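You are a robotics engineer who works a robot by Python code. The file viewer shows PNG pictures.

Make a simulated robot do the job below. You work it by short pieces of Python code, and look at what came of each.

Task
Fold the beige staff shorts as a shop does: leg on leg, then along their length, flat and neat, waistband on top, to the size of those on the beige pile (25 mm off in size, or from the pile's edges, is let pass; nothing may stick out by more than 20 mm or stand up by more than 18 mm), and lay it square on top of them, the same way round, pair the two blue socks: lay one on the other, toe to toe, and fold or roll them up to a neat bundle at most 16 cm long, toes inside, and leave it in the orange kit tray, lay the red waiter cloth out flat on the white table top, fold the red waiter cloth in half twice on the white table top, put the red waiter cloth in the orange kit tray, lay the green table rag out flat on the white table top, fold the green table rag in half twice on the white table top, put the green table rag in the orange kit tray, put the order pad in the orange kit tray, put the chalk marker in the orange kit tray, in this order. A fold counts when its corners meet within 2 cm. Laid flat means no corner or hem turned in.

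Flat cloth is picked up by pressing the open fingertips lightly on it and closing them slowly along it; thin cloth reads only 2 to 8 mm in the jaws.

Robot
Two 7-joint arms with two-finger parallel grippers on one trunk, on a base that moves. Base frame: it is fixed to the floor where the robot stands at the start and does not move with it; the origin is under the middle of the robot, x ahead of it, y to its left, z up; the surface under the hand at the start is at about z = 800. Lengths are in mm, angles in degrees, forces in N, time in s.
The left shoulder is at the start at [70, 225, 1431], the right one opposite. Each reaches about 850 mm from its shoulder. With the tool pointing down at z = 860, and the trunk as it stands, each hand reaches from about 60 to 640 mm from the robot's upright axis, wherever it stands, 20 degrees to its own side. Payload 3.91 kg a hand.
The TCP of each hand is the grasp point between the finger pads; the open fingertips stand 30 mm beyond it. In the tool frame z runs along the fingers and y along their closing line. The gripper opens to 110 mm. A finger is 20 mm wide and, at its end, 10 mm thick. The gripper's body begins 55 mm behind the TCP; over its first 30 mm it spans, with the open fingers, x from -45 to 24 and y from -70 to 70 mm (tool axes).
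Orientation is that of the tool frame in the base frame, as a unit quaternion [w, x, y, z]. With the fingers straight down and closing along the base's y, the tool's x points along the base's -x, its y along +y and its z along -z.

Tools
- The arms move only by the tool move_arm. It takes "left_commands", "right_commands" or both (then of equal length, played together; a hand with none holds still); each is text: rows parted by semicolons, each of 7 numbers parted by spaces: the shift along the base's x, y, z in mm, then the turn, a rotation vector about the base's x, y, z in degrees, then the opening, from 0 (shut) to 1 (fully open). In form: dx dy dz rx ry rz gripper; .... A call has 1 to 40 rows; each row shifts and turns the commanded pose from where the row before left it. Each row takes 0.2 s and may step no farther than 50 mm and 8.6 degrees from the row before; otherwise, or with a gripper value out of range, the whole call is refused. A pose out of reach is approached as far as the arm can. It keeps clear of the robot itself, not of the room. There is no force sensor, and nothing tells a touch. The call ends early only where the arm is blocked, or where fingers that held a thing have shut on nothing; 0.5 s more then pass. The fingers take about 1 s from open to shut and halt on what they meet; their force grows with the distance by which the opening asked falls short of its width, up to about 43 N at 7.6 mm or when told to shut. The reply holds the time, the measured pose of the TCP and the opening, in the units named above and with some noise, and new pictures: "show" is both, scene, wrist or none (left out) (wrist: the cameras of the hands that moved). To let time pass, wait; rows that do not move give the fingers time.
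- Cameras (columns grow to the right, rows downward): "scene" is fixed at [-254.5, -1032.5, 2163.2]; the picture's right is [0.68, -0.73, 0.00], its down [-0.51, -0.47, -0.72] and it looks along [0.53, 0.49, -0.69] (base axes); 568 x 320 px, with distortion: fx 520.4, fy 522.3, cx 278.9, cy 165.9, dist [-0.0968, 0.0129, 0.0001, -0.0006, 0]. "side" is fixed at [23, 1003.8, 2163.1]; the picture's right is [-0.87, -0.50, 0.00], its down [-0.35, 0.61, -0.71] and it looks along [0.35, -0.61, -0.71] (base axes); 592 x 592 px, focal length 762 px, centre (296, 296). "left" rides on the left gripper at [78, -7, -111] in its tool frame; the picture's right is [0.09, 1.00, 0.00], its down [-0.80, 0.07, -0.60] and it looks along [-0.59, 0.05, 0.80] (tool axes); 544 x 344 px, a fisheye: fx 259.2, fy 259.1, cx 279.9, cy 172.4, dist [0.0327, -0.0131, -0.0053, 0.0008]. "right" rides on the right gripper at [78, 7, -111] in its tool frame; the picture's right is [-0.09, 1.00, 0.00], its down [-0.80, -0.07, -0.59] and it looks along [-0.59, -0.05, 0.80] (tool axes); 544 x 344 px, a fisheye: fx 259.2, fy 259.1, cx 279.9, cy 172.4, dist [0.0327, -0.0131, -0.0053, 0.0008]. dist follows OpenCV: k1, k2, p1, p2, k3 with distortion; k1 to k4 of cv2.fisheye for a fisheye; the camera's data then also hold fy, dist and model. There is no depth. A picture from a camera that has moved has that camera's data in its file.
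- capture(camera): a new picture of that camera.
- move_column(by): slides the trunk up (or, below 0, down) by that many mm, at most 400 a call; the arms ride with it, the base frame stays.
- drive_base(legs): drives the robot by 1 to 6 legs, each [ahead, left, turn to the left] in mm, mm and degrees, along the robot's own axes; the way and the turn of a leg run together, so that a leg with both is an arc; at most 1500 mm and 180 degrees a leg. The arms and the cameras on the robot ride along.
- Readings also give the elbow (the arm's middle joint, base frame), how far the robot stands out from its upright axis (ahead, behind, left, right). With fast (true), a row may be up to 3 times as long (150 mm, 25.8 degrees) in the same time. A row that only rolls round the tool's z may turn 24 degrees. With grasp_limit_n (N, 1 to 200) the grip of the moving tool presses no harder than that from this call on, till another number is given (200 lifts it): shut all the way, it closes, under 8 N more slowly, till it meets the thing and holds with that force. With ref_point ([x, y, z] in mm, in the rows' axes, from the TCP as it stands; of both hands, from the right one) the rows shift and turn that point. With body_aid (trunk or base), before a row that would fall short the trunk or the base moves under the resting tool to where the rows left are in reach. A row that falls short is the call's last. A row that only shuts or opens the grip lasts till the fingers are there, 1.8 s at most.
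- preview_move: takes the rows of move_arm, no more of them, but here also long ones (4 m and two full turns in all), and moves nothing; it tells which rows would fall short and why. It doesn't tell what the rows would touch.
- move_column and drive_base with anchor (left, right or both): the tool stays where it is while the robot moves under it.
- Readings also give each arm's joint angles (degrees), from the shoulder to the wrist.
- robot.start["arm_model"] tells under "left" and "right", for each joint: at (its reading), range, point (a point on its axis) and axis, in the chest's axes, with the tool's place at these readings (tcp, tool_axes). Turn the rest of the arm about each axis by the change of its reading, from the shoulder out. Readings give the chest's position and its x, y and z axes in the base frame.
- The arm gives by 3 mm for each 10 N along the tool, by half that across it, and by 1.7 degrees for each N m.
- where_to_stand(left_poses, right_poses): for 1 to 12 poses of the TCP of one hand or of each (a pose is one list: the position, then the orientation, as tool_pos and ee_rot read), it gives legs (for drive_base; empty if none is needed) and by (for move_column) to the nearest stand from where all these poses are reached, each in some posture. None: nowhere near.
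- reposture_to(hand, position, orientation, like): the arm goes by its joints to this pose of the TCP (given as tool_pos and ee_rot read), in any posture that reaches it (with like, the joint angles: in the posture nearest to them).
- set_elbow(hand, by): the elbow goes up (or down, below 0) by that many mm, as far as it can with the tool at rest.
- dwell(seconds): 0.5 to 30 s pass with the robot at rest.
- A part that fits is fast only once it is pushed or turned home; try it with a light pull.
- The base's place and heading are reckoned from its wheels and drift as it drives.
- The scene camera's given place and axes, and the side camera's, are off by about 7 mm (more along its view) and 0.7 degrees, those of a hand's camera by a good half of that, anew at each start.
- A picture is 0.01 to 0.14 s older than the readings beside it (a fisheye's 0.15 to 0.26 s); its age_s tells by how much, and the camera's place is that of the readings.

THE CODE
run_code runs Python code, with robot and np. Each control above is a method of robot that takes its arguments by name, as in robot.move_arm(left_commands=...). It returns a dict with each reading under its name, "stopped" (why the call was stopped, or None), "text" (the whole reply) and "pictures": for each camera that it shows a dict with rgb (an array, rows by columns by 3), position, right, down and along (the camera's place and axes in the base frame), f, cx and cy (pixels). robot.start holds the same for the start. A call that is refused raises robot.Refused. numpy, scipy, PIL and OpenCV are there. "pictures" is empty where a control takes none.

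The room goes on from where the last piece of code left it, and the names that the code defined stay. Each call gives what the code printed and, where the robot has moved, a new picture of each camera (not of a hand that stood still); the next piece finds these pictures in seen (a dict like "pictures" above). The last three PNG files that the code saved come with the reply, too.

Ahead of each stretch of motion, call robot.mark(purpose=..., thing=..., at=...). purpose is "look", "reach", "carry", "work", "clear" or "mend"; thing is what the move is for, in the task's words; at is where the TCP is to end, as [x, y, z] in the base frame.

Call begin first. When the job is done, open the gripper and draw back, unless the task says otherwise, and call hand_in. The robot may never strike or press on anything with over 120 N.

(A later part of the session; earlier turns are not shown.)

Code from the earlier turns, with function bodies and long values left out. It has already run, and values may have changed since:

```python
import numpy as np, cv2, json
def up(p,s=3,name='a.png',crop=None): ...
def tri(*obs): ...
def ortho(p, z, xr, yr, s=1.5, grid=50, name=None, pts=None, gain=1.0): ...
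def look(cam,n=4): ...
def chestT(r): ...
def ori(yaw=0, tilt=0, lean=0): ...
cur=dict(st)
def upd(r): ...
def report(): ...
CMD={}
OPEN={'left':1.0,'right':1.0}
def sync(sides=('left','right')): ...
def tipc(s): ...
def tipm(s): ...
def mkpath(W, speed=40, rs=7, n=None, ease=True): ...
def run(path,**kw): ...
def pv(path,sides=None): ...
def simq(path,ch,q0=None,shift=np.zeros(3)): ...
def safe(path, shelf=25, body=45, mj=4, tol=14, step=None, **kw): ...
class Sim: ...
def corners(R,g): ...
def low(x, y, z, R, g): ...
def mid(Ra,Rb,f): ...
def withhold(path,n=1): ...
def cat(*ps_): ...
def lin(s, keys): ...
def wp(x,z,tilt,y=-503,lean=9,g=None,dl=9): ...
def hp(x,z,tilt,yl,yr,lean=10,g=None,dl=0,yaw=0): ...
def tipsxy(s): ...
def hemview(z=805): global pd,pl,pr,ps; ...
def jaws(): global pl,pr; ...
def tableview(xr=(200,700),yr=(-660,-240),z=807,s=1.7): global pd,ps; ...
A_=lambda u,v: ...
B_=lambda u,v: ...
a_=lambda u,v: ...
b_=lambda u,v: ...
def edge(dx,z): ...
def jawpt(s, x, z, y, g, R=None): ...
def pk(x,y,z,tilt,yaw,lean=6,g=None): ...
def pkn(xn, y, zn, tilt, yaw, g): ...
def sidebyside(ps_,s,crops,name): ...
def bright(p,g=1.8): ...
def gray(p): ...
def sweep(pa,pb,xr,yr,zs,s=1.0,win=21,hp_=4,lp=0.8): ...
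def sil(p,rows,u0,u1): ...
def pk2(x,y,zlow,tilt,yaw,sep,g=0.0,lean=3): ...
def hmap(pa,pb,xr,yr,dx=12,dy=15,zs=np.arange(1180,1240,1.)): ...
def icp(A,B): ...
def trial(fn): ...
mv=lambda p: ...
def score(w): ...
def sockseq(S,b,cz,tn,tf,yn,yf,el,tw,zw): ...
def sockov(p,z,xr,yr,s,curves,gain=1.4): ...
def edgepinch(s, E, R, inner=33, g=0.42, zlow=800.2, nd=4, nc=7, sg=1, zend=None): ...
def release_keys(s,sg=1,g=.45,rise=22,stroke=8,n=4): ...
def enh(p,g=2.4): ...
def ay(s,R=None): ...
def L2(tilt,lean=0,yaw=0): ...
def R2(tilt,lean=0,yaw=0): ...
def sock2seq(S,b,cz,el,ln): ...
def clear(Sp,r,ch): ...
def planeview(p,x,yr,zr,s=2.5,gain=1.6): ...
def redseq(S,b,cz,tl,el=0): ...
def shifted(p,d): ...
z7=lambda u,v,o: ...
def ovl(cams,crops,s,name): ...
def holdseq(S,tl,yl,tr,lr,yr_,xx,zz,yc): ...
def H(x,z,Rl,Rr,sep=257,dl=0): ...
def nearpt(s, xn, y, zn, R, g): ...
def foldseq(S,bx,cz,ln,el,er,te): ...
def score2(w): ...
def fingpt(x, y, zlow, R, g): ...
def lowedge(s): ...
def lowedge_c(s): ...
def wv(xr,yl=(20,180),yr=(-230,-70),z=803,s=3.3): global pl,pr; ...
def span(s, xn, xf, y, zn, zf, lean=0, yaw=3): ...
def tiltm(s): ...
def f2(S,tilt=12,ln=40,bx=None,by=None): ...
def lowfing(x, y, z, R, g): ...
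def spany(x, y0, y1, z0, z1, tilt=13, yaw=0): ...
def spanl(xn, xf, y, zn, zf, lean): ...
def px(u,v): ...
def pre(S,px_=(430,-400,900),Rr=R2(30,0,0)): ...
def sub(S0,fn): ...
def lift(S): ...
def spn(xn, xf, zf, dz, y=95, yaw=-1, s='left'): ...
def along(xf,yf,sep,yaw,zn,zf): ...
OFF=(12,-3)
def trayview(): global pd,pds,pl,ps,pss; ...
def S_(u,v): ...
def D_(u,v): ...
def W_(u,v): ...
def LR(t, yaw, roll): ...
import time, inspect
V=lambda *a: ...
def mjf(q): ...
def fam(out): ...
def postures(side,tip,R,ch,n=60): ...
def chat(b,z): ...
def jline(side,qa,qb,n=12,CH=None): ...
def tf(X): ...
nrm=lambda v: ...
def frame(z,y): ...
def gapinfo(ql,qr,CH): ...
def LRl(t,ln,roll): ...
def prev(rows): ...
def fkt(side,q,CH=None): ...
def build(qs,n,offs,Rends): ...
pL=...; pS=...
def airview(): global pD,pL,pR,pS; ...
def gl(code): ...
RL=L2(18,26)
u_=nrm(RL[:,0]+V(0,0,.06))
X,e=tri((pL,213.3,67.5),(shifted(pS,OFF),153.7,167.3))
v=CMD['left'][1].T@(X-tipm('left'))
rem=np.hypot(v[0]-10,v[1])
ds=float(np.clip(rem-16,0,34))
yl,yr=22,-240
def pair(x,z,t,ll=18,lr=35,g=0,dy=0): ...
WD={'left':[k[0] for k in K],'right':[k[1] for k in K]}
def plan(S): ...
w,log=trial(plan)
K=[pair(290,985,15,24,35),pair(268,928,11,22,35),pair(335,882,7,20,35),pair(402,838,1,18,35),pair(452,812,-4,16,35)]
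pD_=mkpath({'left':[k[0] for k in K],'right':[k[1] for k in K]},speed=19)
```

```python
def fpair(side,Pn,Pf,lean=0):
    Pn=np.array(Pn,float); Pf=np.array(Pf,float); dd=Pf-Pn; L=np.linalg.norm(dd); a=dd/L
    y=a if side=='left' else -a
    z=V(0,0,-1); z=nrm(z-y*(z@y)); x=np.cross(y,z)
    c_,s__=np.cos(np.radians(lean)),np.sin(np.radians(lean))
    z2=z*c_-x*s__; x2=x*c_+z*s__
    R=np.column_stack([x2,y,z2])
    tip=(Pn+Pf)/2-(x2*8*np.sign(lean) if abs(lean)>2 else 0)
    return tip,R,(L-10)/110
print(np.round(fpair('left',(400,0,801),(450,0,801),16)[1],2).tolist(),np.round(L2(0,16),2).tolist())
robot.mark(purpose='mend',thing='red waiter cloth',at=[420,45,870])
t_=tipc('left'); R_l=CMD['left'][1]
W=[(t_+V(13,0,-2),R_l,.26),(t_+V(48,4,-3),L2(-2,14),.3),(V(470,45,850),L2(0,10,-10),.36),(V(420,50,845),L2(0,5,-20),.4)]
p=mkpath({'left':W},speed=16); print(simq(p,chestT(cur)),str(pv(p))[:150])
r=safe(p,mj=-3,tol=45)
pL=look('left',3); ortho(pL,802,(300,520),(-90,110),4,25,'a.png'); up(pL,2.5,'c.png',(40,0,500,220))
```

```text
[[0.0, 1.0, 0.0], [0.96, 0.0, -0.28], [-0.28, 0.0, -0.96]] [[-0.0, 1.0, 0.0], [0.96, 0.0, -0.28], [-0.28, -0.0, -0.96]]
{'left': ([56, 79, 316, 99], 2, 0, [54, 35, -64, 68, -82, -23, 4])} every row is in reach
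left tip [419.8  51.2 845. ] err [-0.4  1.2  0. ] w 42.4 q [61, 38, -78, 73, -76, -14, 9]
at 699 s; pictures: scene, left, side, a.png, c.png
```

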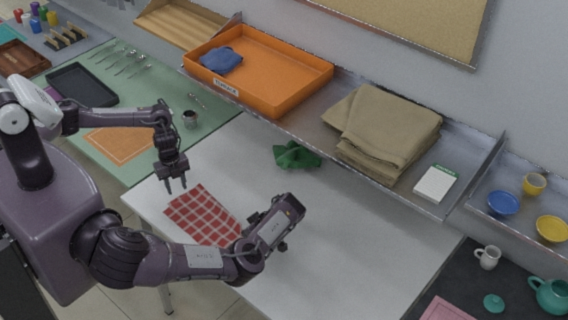

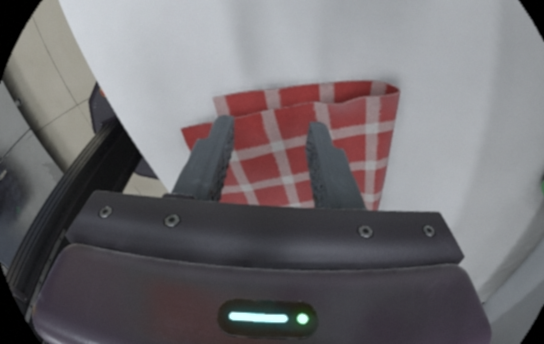

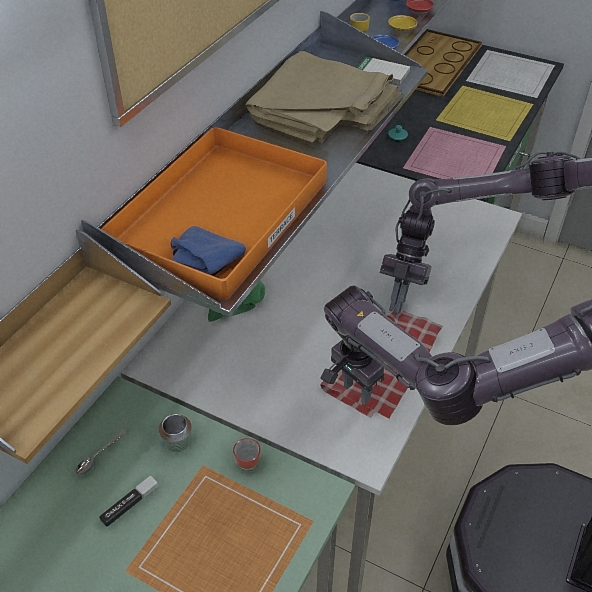

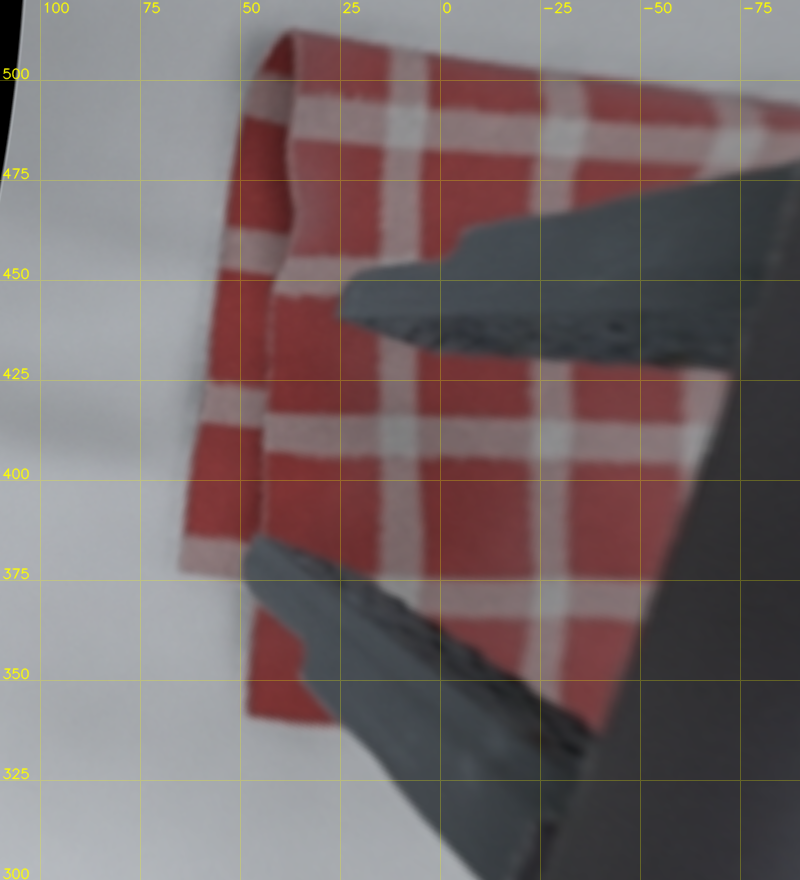

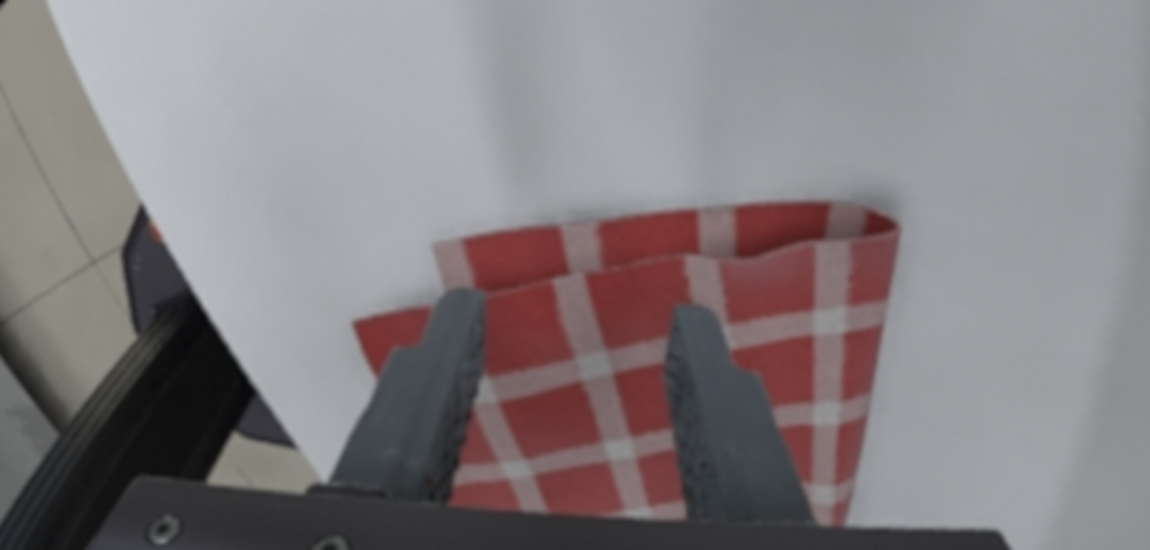

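```python
A_pin=V(384,68,799.9)
def fp(B,dz=0): 
    t,R,g=fpair('left',A_pin,B); return (t+V(0,0,dz),R,g)
B0=V(440,27,801.3); B1=V(477,34,801.3)
p=mkpath({'left':[fp(B0,14),fp(B0,0)]},speed=12); print(simq(p,chestT(cur)),str(pv(p))[:150])
robot.mark(purpose='mend',thing='red waiter cloth',at=[430,51,831])
r=safe(p,mj=-3,tol=45)
print('tilt',tiltm('left'),np.round(tipm('left'),1))
pL=look('left',2); up(pL,2.5,'c.png',(40,0,500,220))
```

```text
{'left': ([120, 74, 406, 99], 8, 0, [60, 35, -84, 70, -69, -19, -6])} every row is in reach
left tip [411.7  48.5 802.2] err [-0.6  1.   1.6] w 59.4 q [59, 36, -84, 73, -68, -20, -6]
tilt (1.64, array([387.7,  66. , 801.4]), array([435.6,  30.9, 803.1])) [411.7  48.5 802.2]
at 700 s; pictures: scene, left, side, c.png
```

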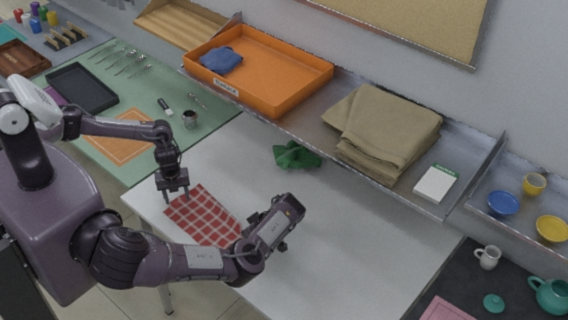

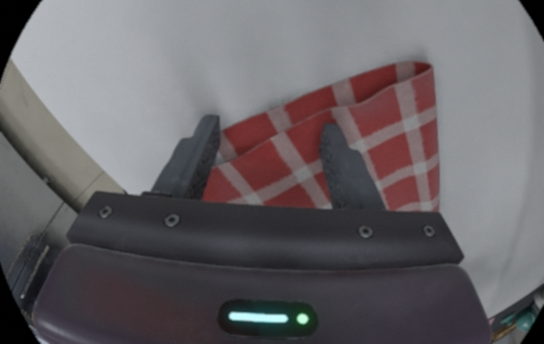

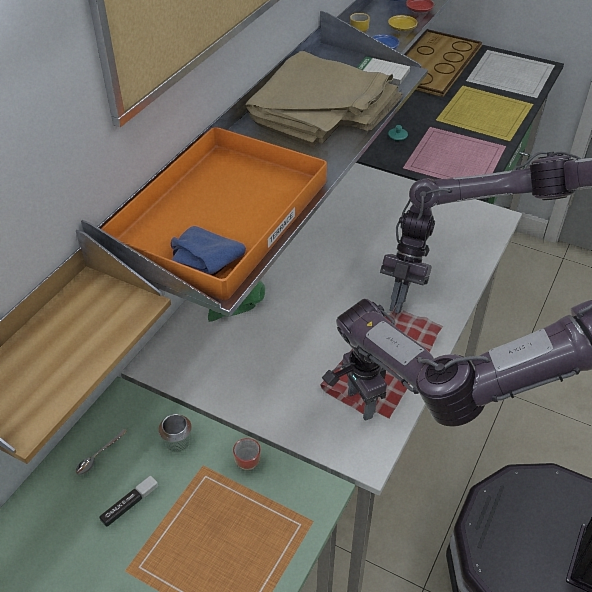

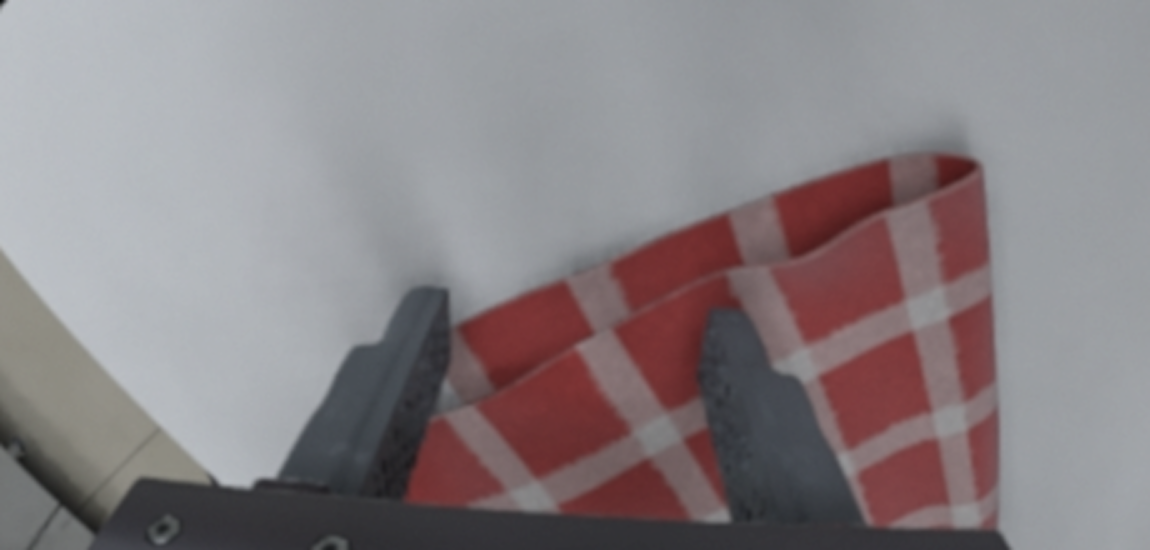

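```python
A_pin=V(391,64.5,799.9); B0=V(444,26,800.4); B1=V(481,33,800.5)
t_,R_l,g_=fp(B0)
p=lin('left',[(tipc('left')+V(0,0,5),CMD['left'][1],OPEN['left'],1),(t_+V(0,0,5),R_l,OPEN['left'],1),(t_,R_l,OPEN['left'],2)])
r=run(p); print('tilt',tiltm('left'))
keys=[]
for u in (.25,.5,.75,1): 
    a_,b_,c__=fp(B0+(B1-B0)*u); keys.append((a_,b_,c__,1))
r=run(lin('left',keys)); print('tilt',tiltm('left'))
pL=look('left',3); ortho(pL,802,(320,560),(-90,110),4,25,'a.png'); up(pL,2.5,'c.png',(40,0,500,220))
```

```text
left tip [417.9  45.9 802.1] err [0.1 0.8 2. ] w 59.4 q [60, 35, -84, 70, -69, -19, -6]
tilt (1.13, array([393.8,  63.3, 801.5]), array([442. ,  28.6, 802.7]))
left tip [435.1  48.3 801.9] err [-1.  -0.4  1.7] w 85.3 q [59, 32, -80, 64, -71, -20, 6]
tilt (0.57, array([394.9,  62.7, 801.5]), array([475.2,  33.9, 802.3]))
at 702 s; pictures: scene, left, side, a.png, c.png
```

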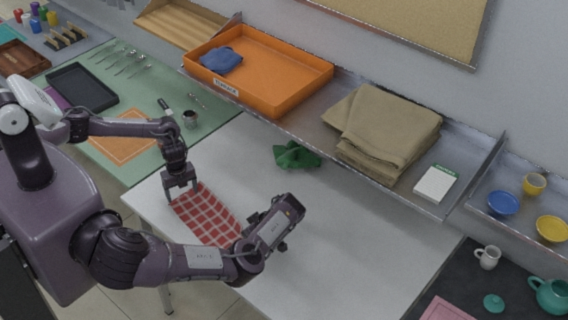

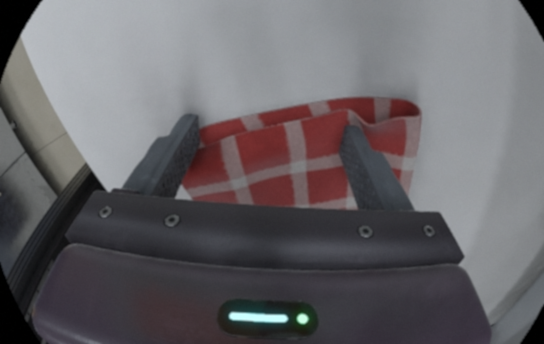

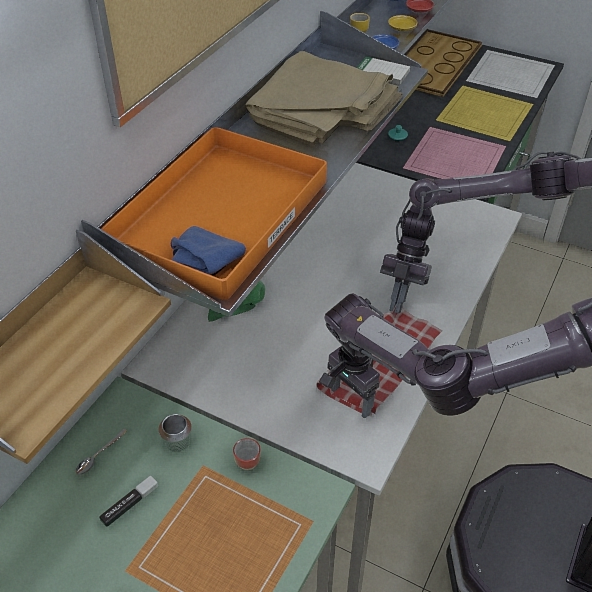

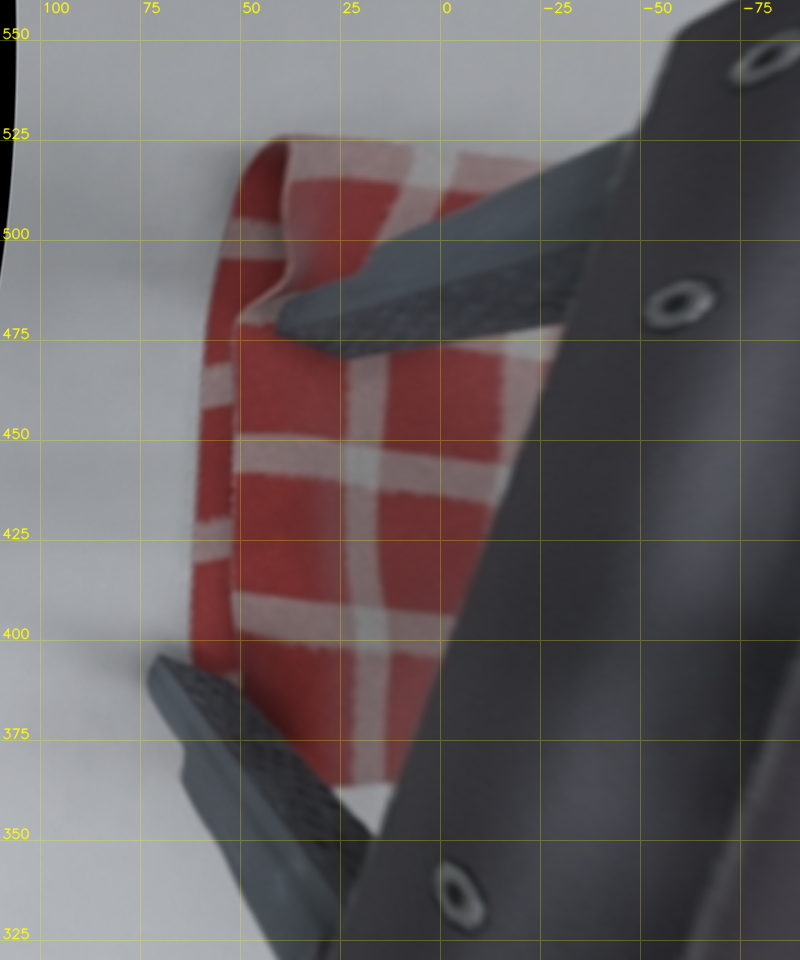

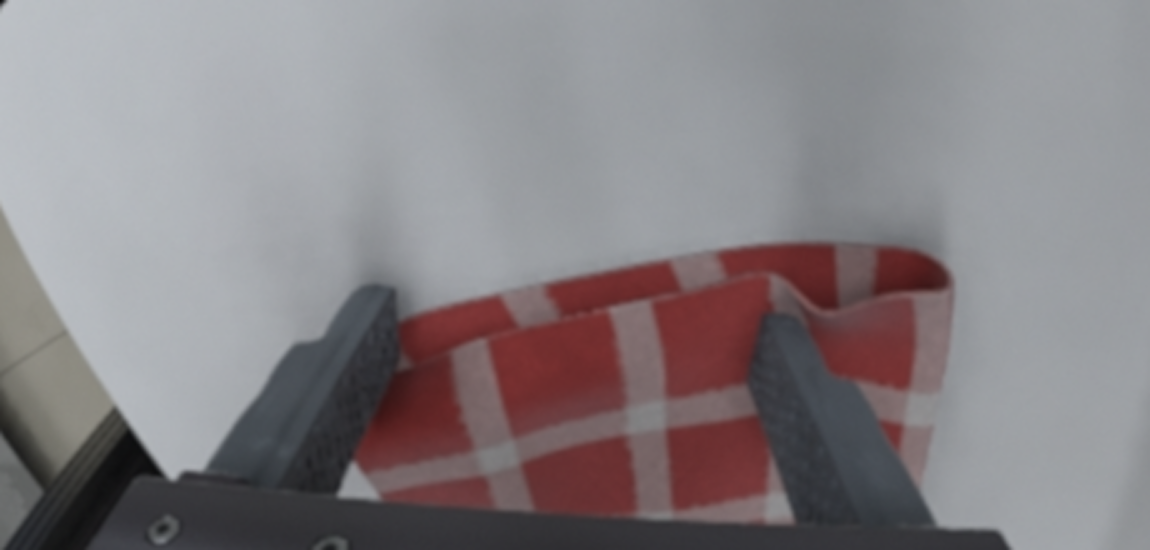

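```python
t_=tipc('right'); R_r=CMD['right'][1]; tl_=tipc('left'); R_l=CMD['left'][1]
W={'right':[(t_+V(13,0,-1),R_r,.26),(t_+V(48,-6,-3),R2(-2,33),.3),(V(480,-275,850),R2(5,30),.4),(V(420,-300,880),R2(10,25),.45)],
   'left':[(tl_+V(0,0,12),R_l,OPEN['left']),(tl_+V(0,0,30),R_l,.7),(V(430,45,850),L2(3,4,-12),.55),(V(420,35,875),L2(6,6,-10),.45)]}
robot.mark(purpose='clear',thing='red waiter cloth',at=[415,-312,907])
p=mkpath(W,speed=16); print(simq(p,chestT(cur)),str(pv(p))[:150])
r=safe(p,mj=-3,tol=45)
wv((300,550),(-110,90),(-300,-100)); tableview((280,560),(-320,100),803,2.2)
```

```text
{'right': ([48, 53, 316, 99], 0, 92, [66, 9, -42, 2, -84, -16, -23]), 'left': ([109, 80, 390, 99], 9, 0, [59, 42, -72, 83, -74, -19, 22])} every row is in reach
{'right': ([48, 53, 316, 99], 0, 92, [66, 9, -42, 2, -84, -16, -23]), 'left': ([109, 80, 390, 99], 9, 0, [59, 42, -72, 83, -74, -19, 22])}
Traceback (most recent call last):
  File "code385", line 6, in <module>
    r=safe(p,mj=-3,tol=45)
  File "code59", line 6, in safe
    if bad: print(o); raise RuntimeError('margins')
                      ^^^^^^^^^^^^^^^^^^^^^^^^^^^^^
RuntimeError: margins
at 702 s; pictures: scene, side
```

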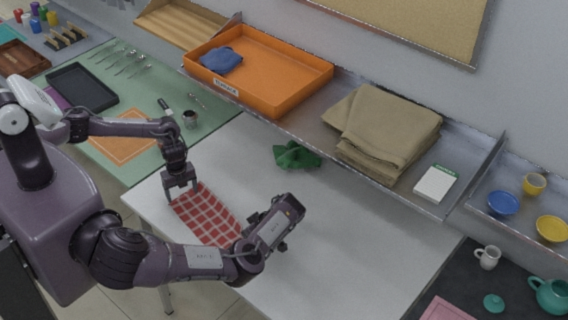

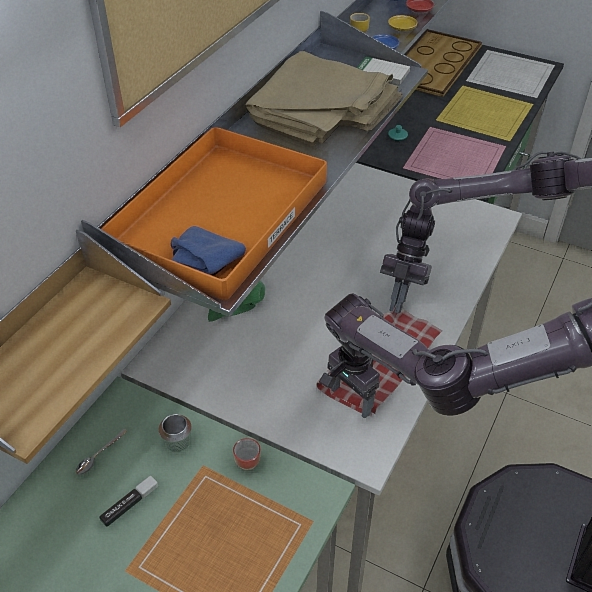

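```python
W['right']=[(t_+V(13,0,0),R2(2,35),.26),(t_+V(46,-6,1),R2(12,33),.3),(V(478,-275,852),R2(14,30),.4),(V(420,-300,880),R2(14,25),.45)]
p=mkpath(W,speed=16); print(simq(p,chestT(cur)),str(pv(p))[:150])
r=safe(p,mj=-3,tol=45)
wv((300,550),(-110,90),(-300,-100)); tableview((280,560),(-320,100),803,2.2)
```

```text
{'right': ([114, 54, 343, 99], 17, 0, [40, 46, -54, 92, -60, -16, 20]), 'left': ([109, 79, 390, 99], 9, 0, [59, 42, -72, 83, -74, -19, 22])} every row is in reach
right tip [ 419.8 -300.9  880.5] err [-0.3 -0.9  0.4] w 49.1 q [39, 47, -53, 93, -60, -16, 20]
left tip [420.2  36.4 875.8] err [0.  1.5 0.7] w 48.9 q [58, 44, -72, 85, -74, -19, 23]
at 706 s; pictures: scene, right, left, side, a.png, c.png, b.png
```

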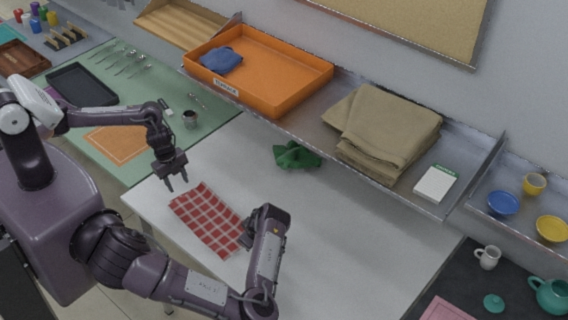

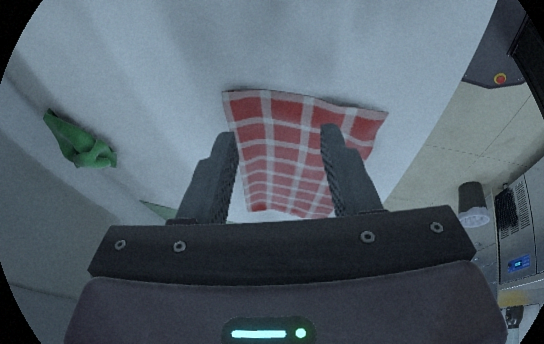

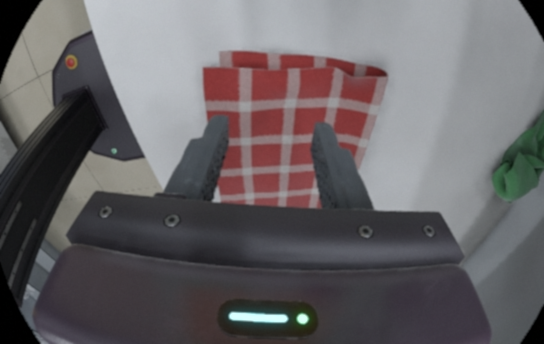

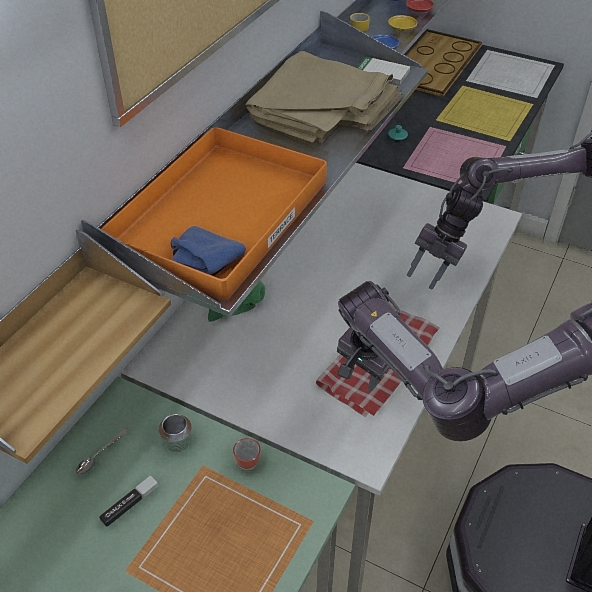

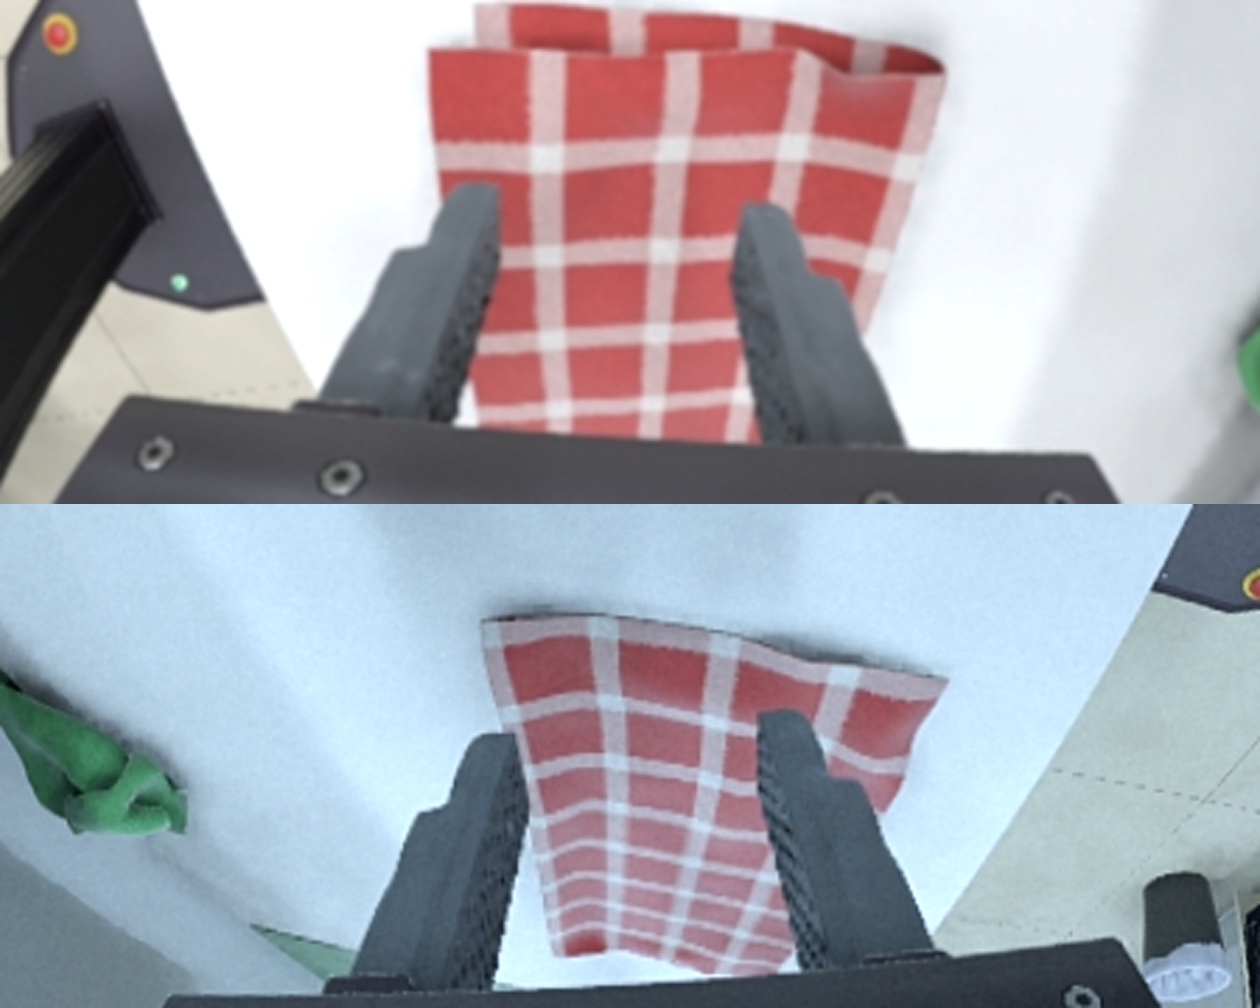

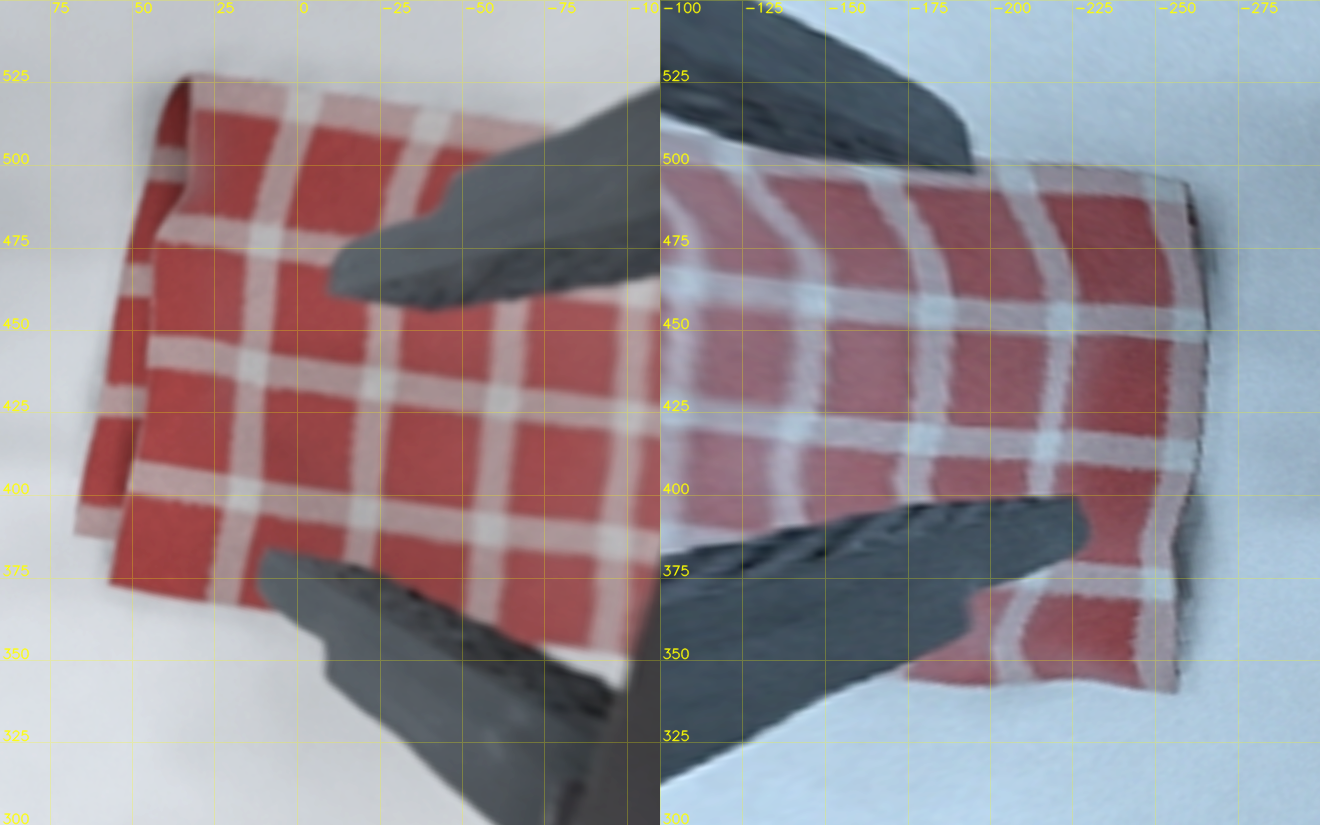

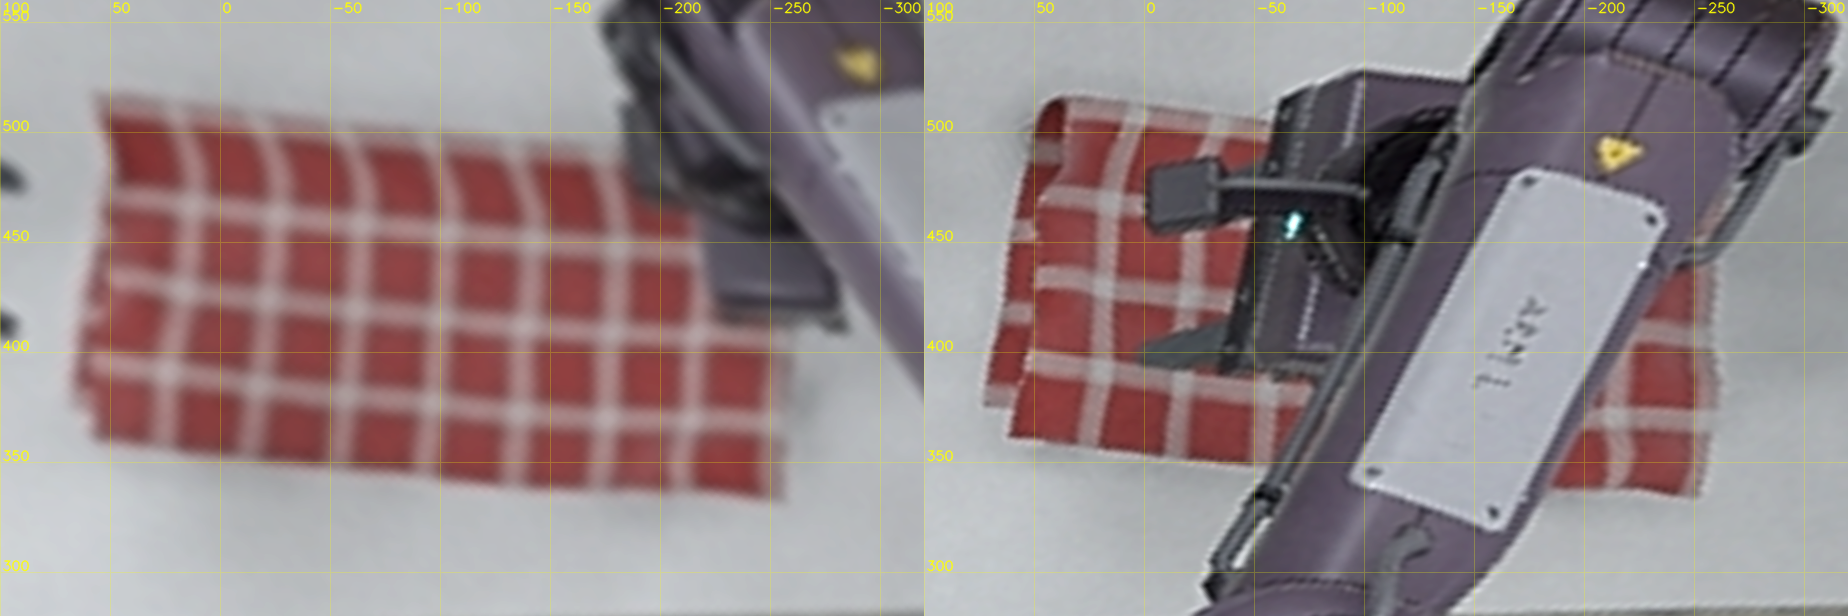

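```python
A_pin=V(424,63,799.8); B0=V(498,17,800.3); B1=V(522,23,800.3)
robot.mark(purpose='mend',thing='red waiter cloth',at=[473,43,831])
p=mkpath({'left':[fp(B0,22),fp(B0,0)]},speed=14); print(simq(p,chestT(cur)),str(pv(p))[:150])
r=safe(p,mj=-3,tol=45); print('tilt',tiltm('left'))
keys=[]
for u in (.33,.66,1): 
    a_,b_,c__=fp(B0+(B1-B0)*u); keys.append((a_,b_,c__,1))
r=run(lin('left',keys)); print('tilt',tiltm('left'))
pL=look('left',3); ortho(pL,802,(340,570),(-70,110),4,25,'a.png'); up(pL,2.5,'c.png',(40,0,500,220))
```

```text
{'left': ([89, 74, 371, 99], 9, 0, [62, 25, -83, 52, -70, -16, -10])} every row is in reach
left tip [461.1  40.2 802. ] err [-0.1  0.1  2. ] w 75.0 q [62, 26, -82, 54, -70, -17, -9]
tilt (0.58, array([429.3,  60. , 801.6]), array([493. ,  20.4, 802.4]))
left tip [473.2  43.2 802.1] err [0.  0.2 2.1] w 95.8 q [62, 24, -80, 49, -70, -17, -3]
tilt (0.57, array([428.9,  61.5, 801.6]), array([517.5,  24.9, 802.6]))
at 709 s; pictures: scene, left, side, a.png, c.png
```

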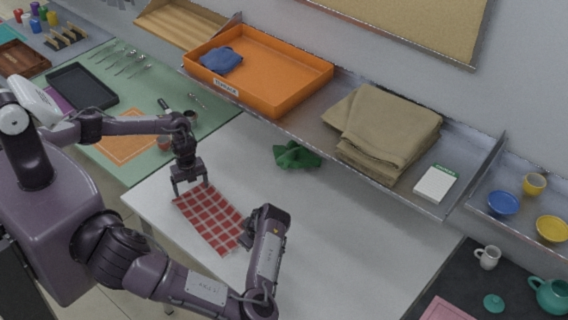

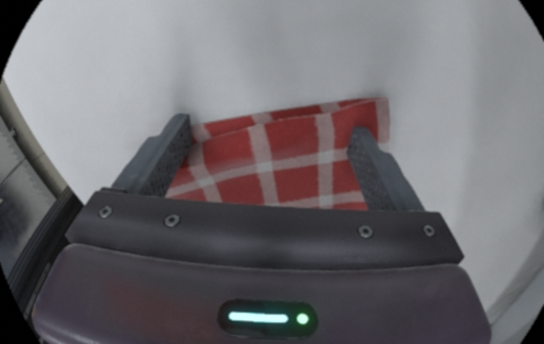

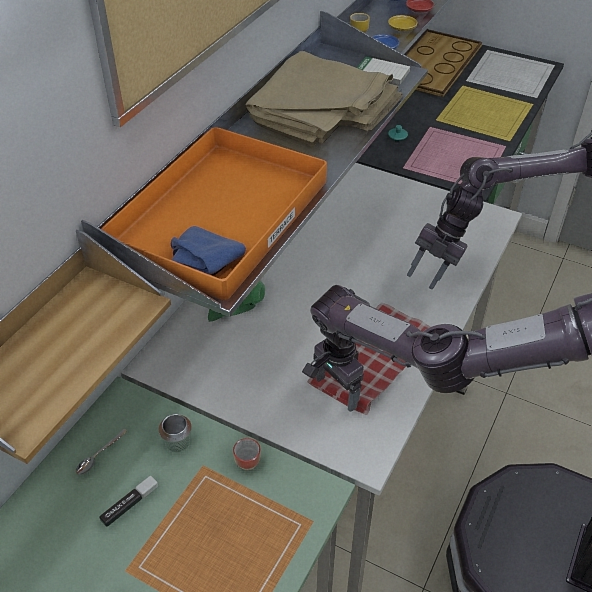

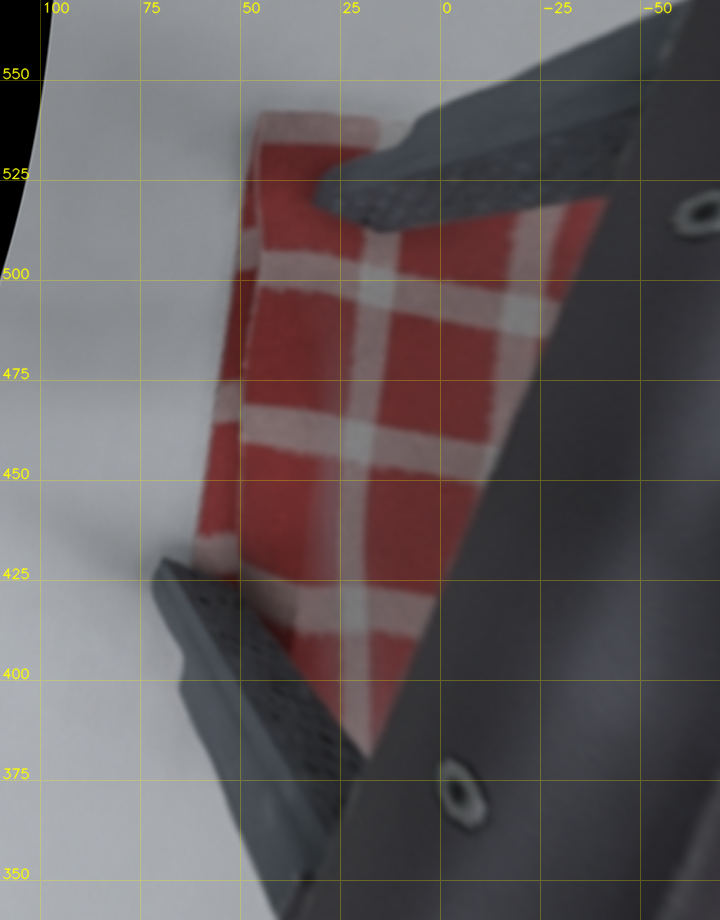

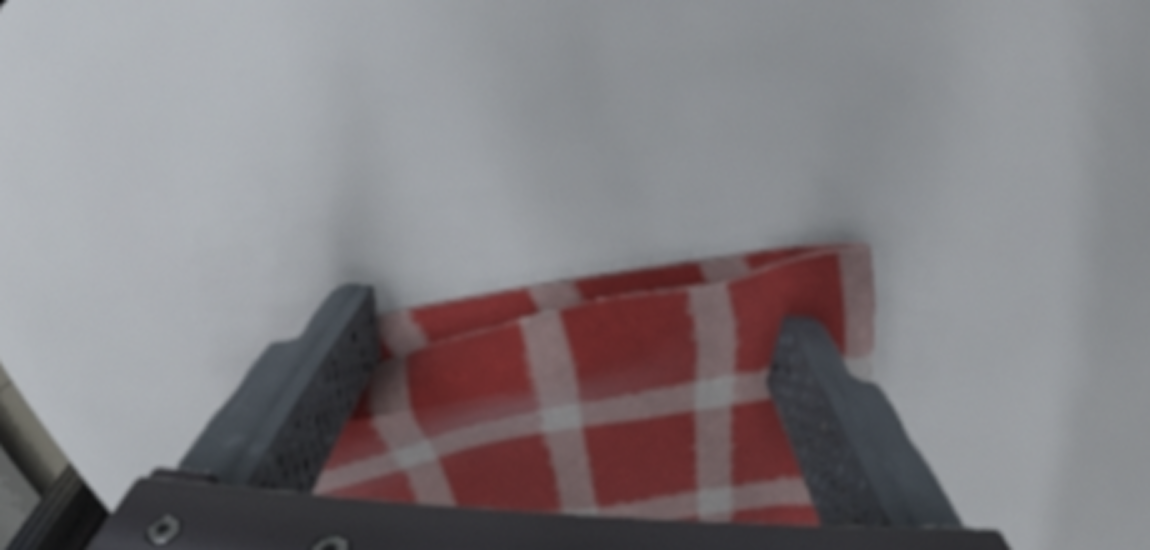

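```python
tl_=tipc('left'); R_l=CMD['left'][1]
W={'left':[(tl_+V(0,0,18),R_l,OPEN['left']),(V(450,-10,880),mid(R_l,ori(-7,8,0),.4),.6),(V(425,-120,900),ori(-7,8,0),.41)],
   'right':[(V(415,-315,885),R2(16,25),.45),(V(390,-380,910),R2(22,22),.45),(V(360,-440,940),R2(30,20),.45)]}
def plan(S):
    S.arms(W,'over')
    S.arms({'left':[(V(418,-247,830),ori(-7,8,0),.41),(V(418,-247,801),ori(-7,8,0),.41)]},'down')
    S.arms({'left':[(V(425,-190,900),ori(-7,8,-15),0),(V(440,-100,915),ori(-7,8,-30),0),(V(455,20,820),ori(-7,8,-50),0)]},'fold')
w,log=trial(plan); print(w)
for l in log: print(l)
print(np.round(ori(0,0,-50),2).tolist())
pp=edgepinch('left',V(418,-262,0)[:2],ori(-7,8,2),inner=36,g=.41,zlow=799.3,nd=4,nc=8,sg=-1,zend=800.3)
print(type(pp))
p=mkpath(W,speed=30); print(str(pv(p))[:200])
```

```text
{'shelf': 77, 'table': 19, 'body': 89, 'mj': 0, 'err': 0, 'gap': 124}
('over', {'left': ([77, 93, 353, 99], 0, 0, [63, 17, -73, 75, -84, -33, 134]), 'right': ([178, 99, 436, 99], 24, 0, [20, 85, -48, 119, -32, -10, 15])}, 235)
('down', {'left': ([140, 76, 441, 89], 0, 0, [59, -9, -83, 42, -65, -33, 123])}, 124)
('fold', {'left': ([128, 19, 401, 97], 10, 0, [55, 28, -72, 28, -67, 36, 77])}, 310)
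[[-1.0, 0.0, 0.0], [0.0, 0.64, -0.77], [0.0, -0.77, -0.64]]
<class 'list'>
every row is in reach
at 709 s; pictures: scene, side
```

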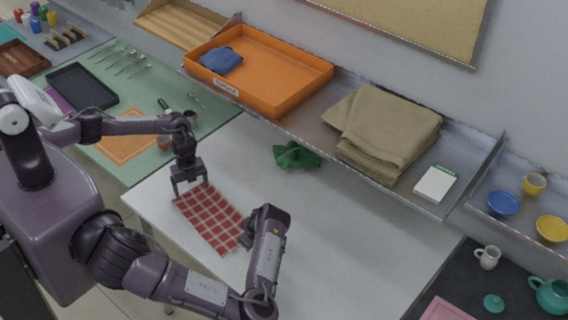

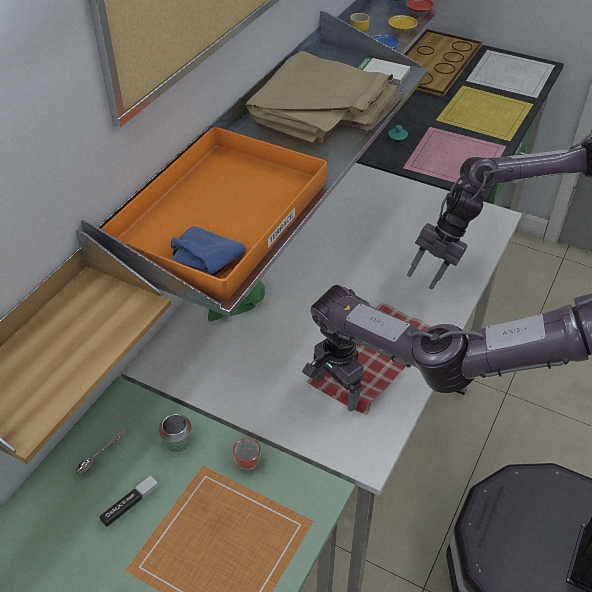

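```python
robot.mark(purpose='reach',thing='red waiter cloth',at=[415,-247,831])
r=safe(p,mj=-3,tol=45); report()
pL=look('left',3); pR=look('right',3)
ortho(pL,802,(310,570),(-300,100),3,25,'a.png'); tableview((300,570),(-320,100),803,2.2)
print([(np.round(k[0],1).tolist(),round(k[2],2),k[3]) for k in pp])
```

```text
left tip [ 425.3 -118.3  900.3] err [0.2 1.4 0.3] w 44.9 q [76, 18, -94, 80, -75, -19, 142]
right tip [ 360.  -441.7  940.4] err [-0.  -1.7  0.4] w 49.1 q [20, 87, -48, 120, -30, -9, 15]
left shelf,table,wall,body [158, 99, 444, 99] elbow [254.0, 137.0, 1248.0]
right shelf,table,wall,body [231, 99, 525, 99] elbow [-1.0, -689.0, 1295.0]
arms 239
[([419.6, -248.7, 813.8], 0.41, 3), ([419.6, -248.7, 801.8], 0.41, 2), ([419.6, -248.7, 801.8], 0.41, 1), ([422.1, -228.3, 802.0], 0, 8), ([422.1, -228.3, 802.0], 0, 2)]
at 714 s; pictures: scene, right, left, side, a.png, b.png
```

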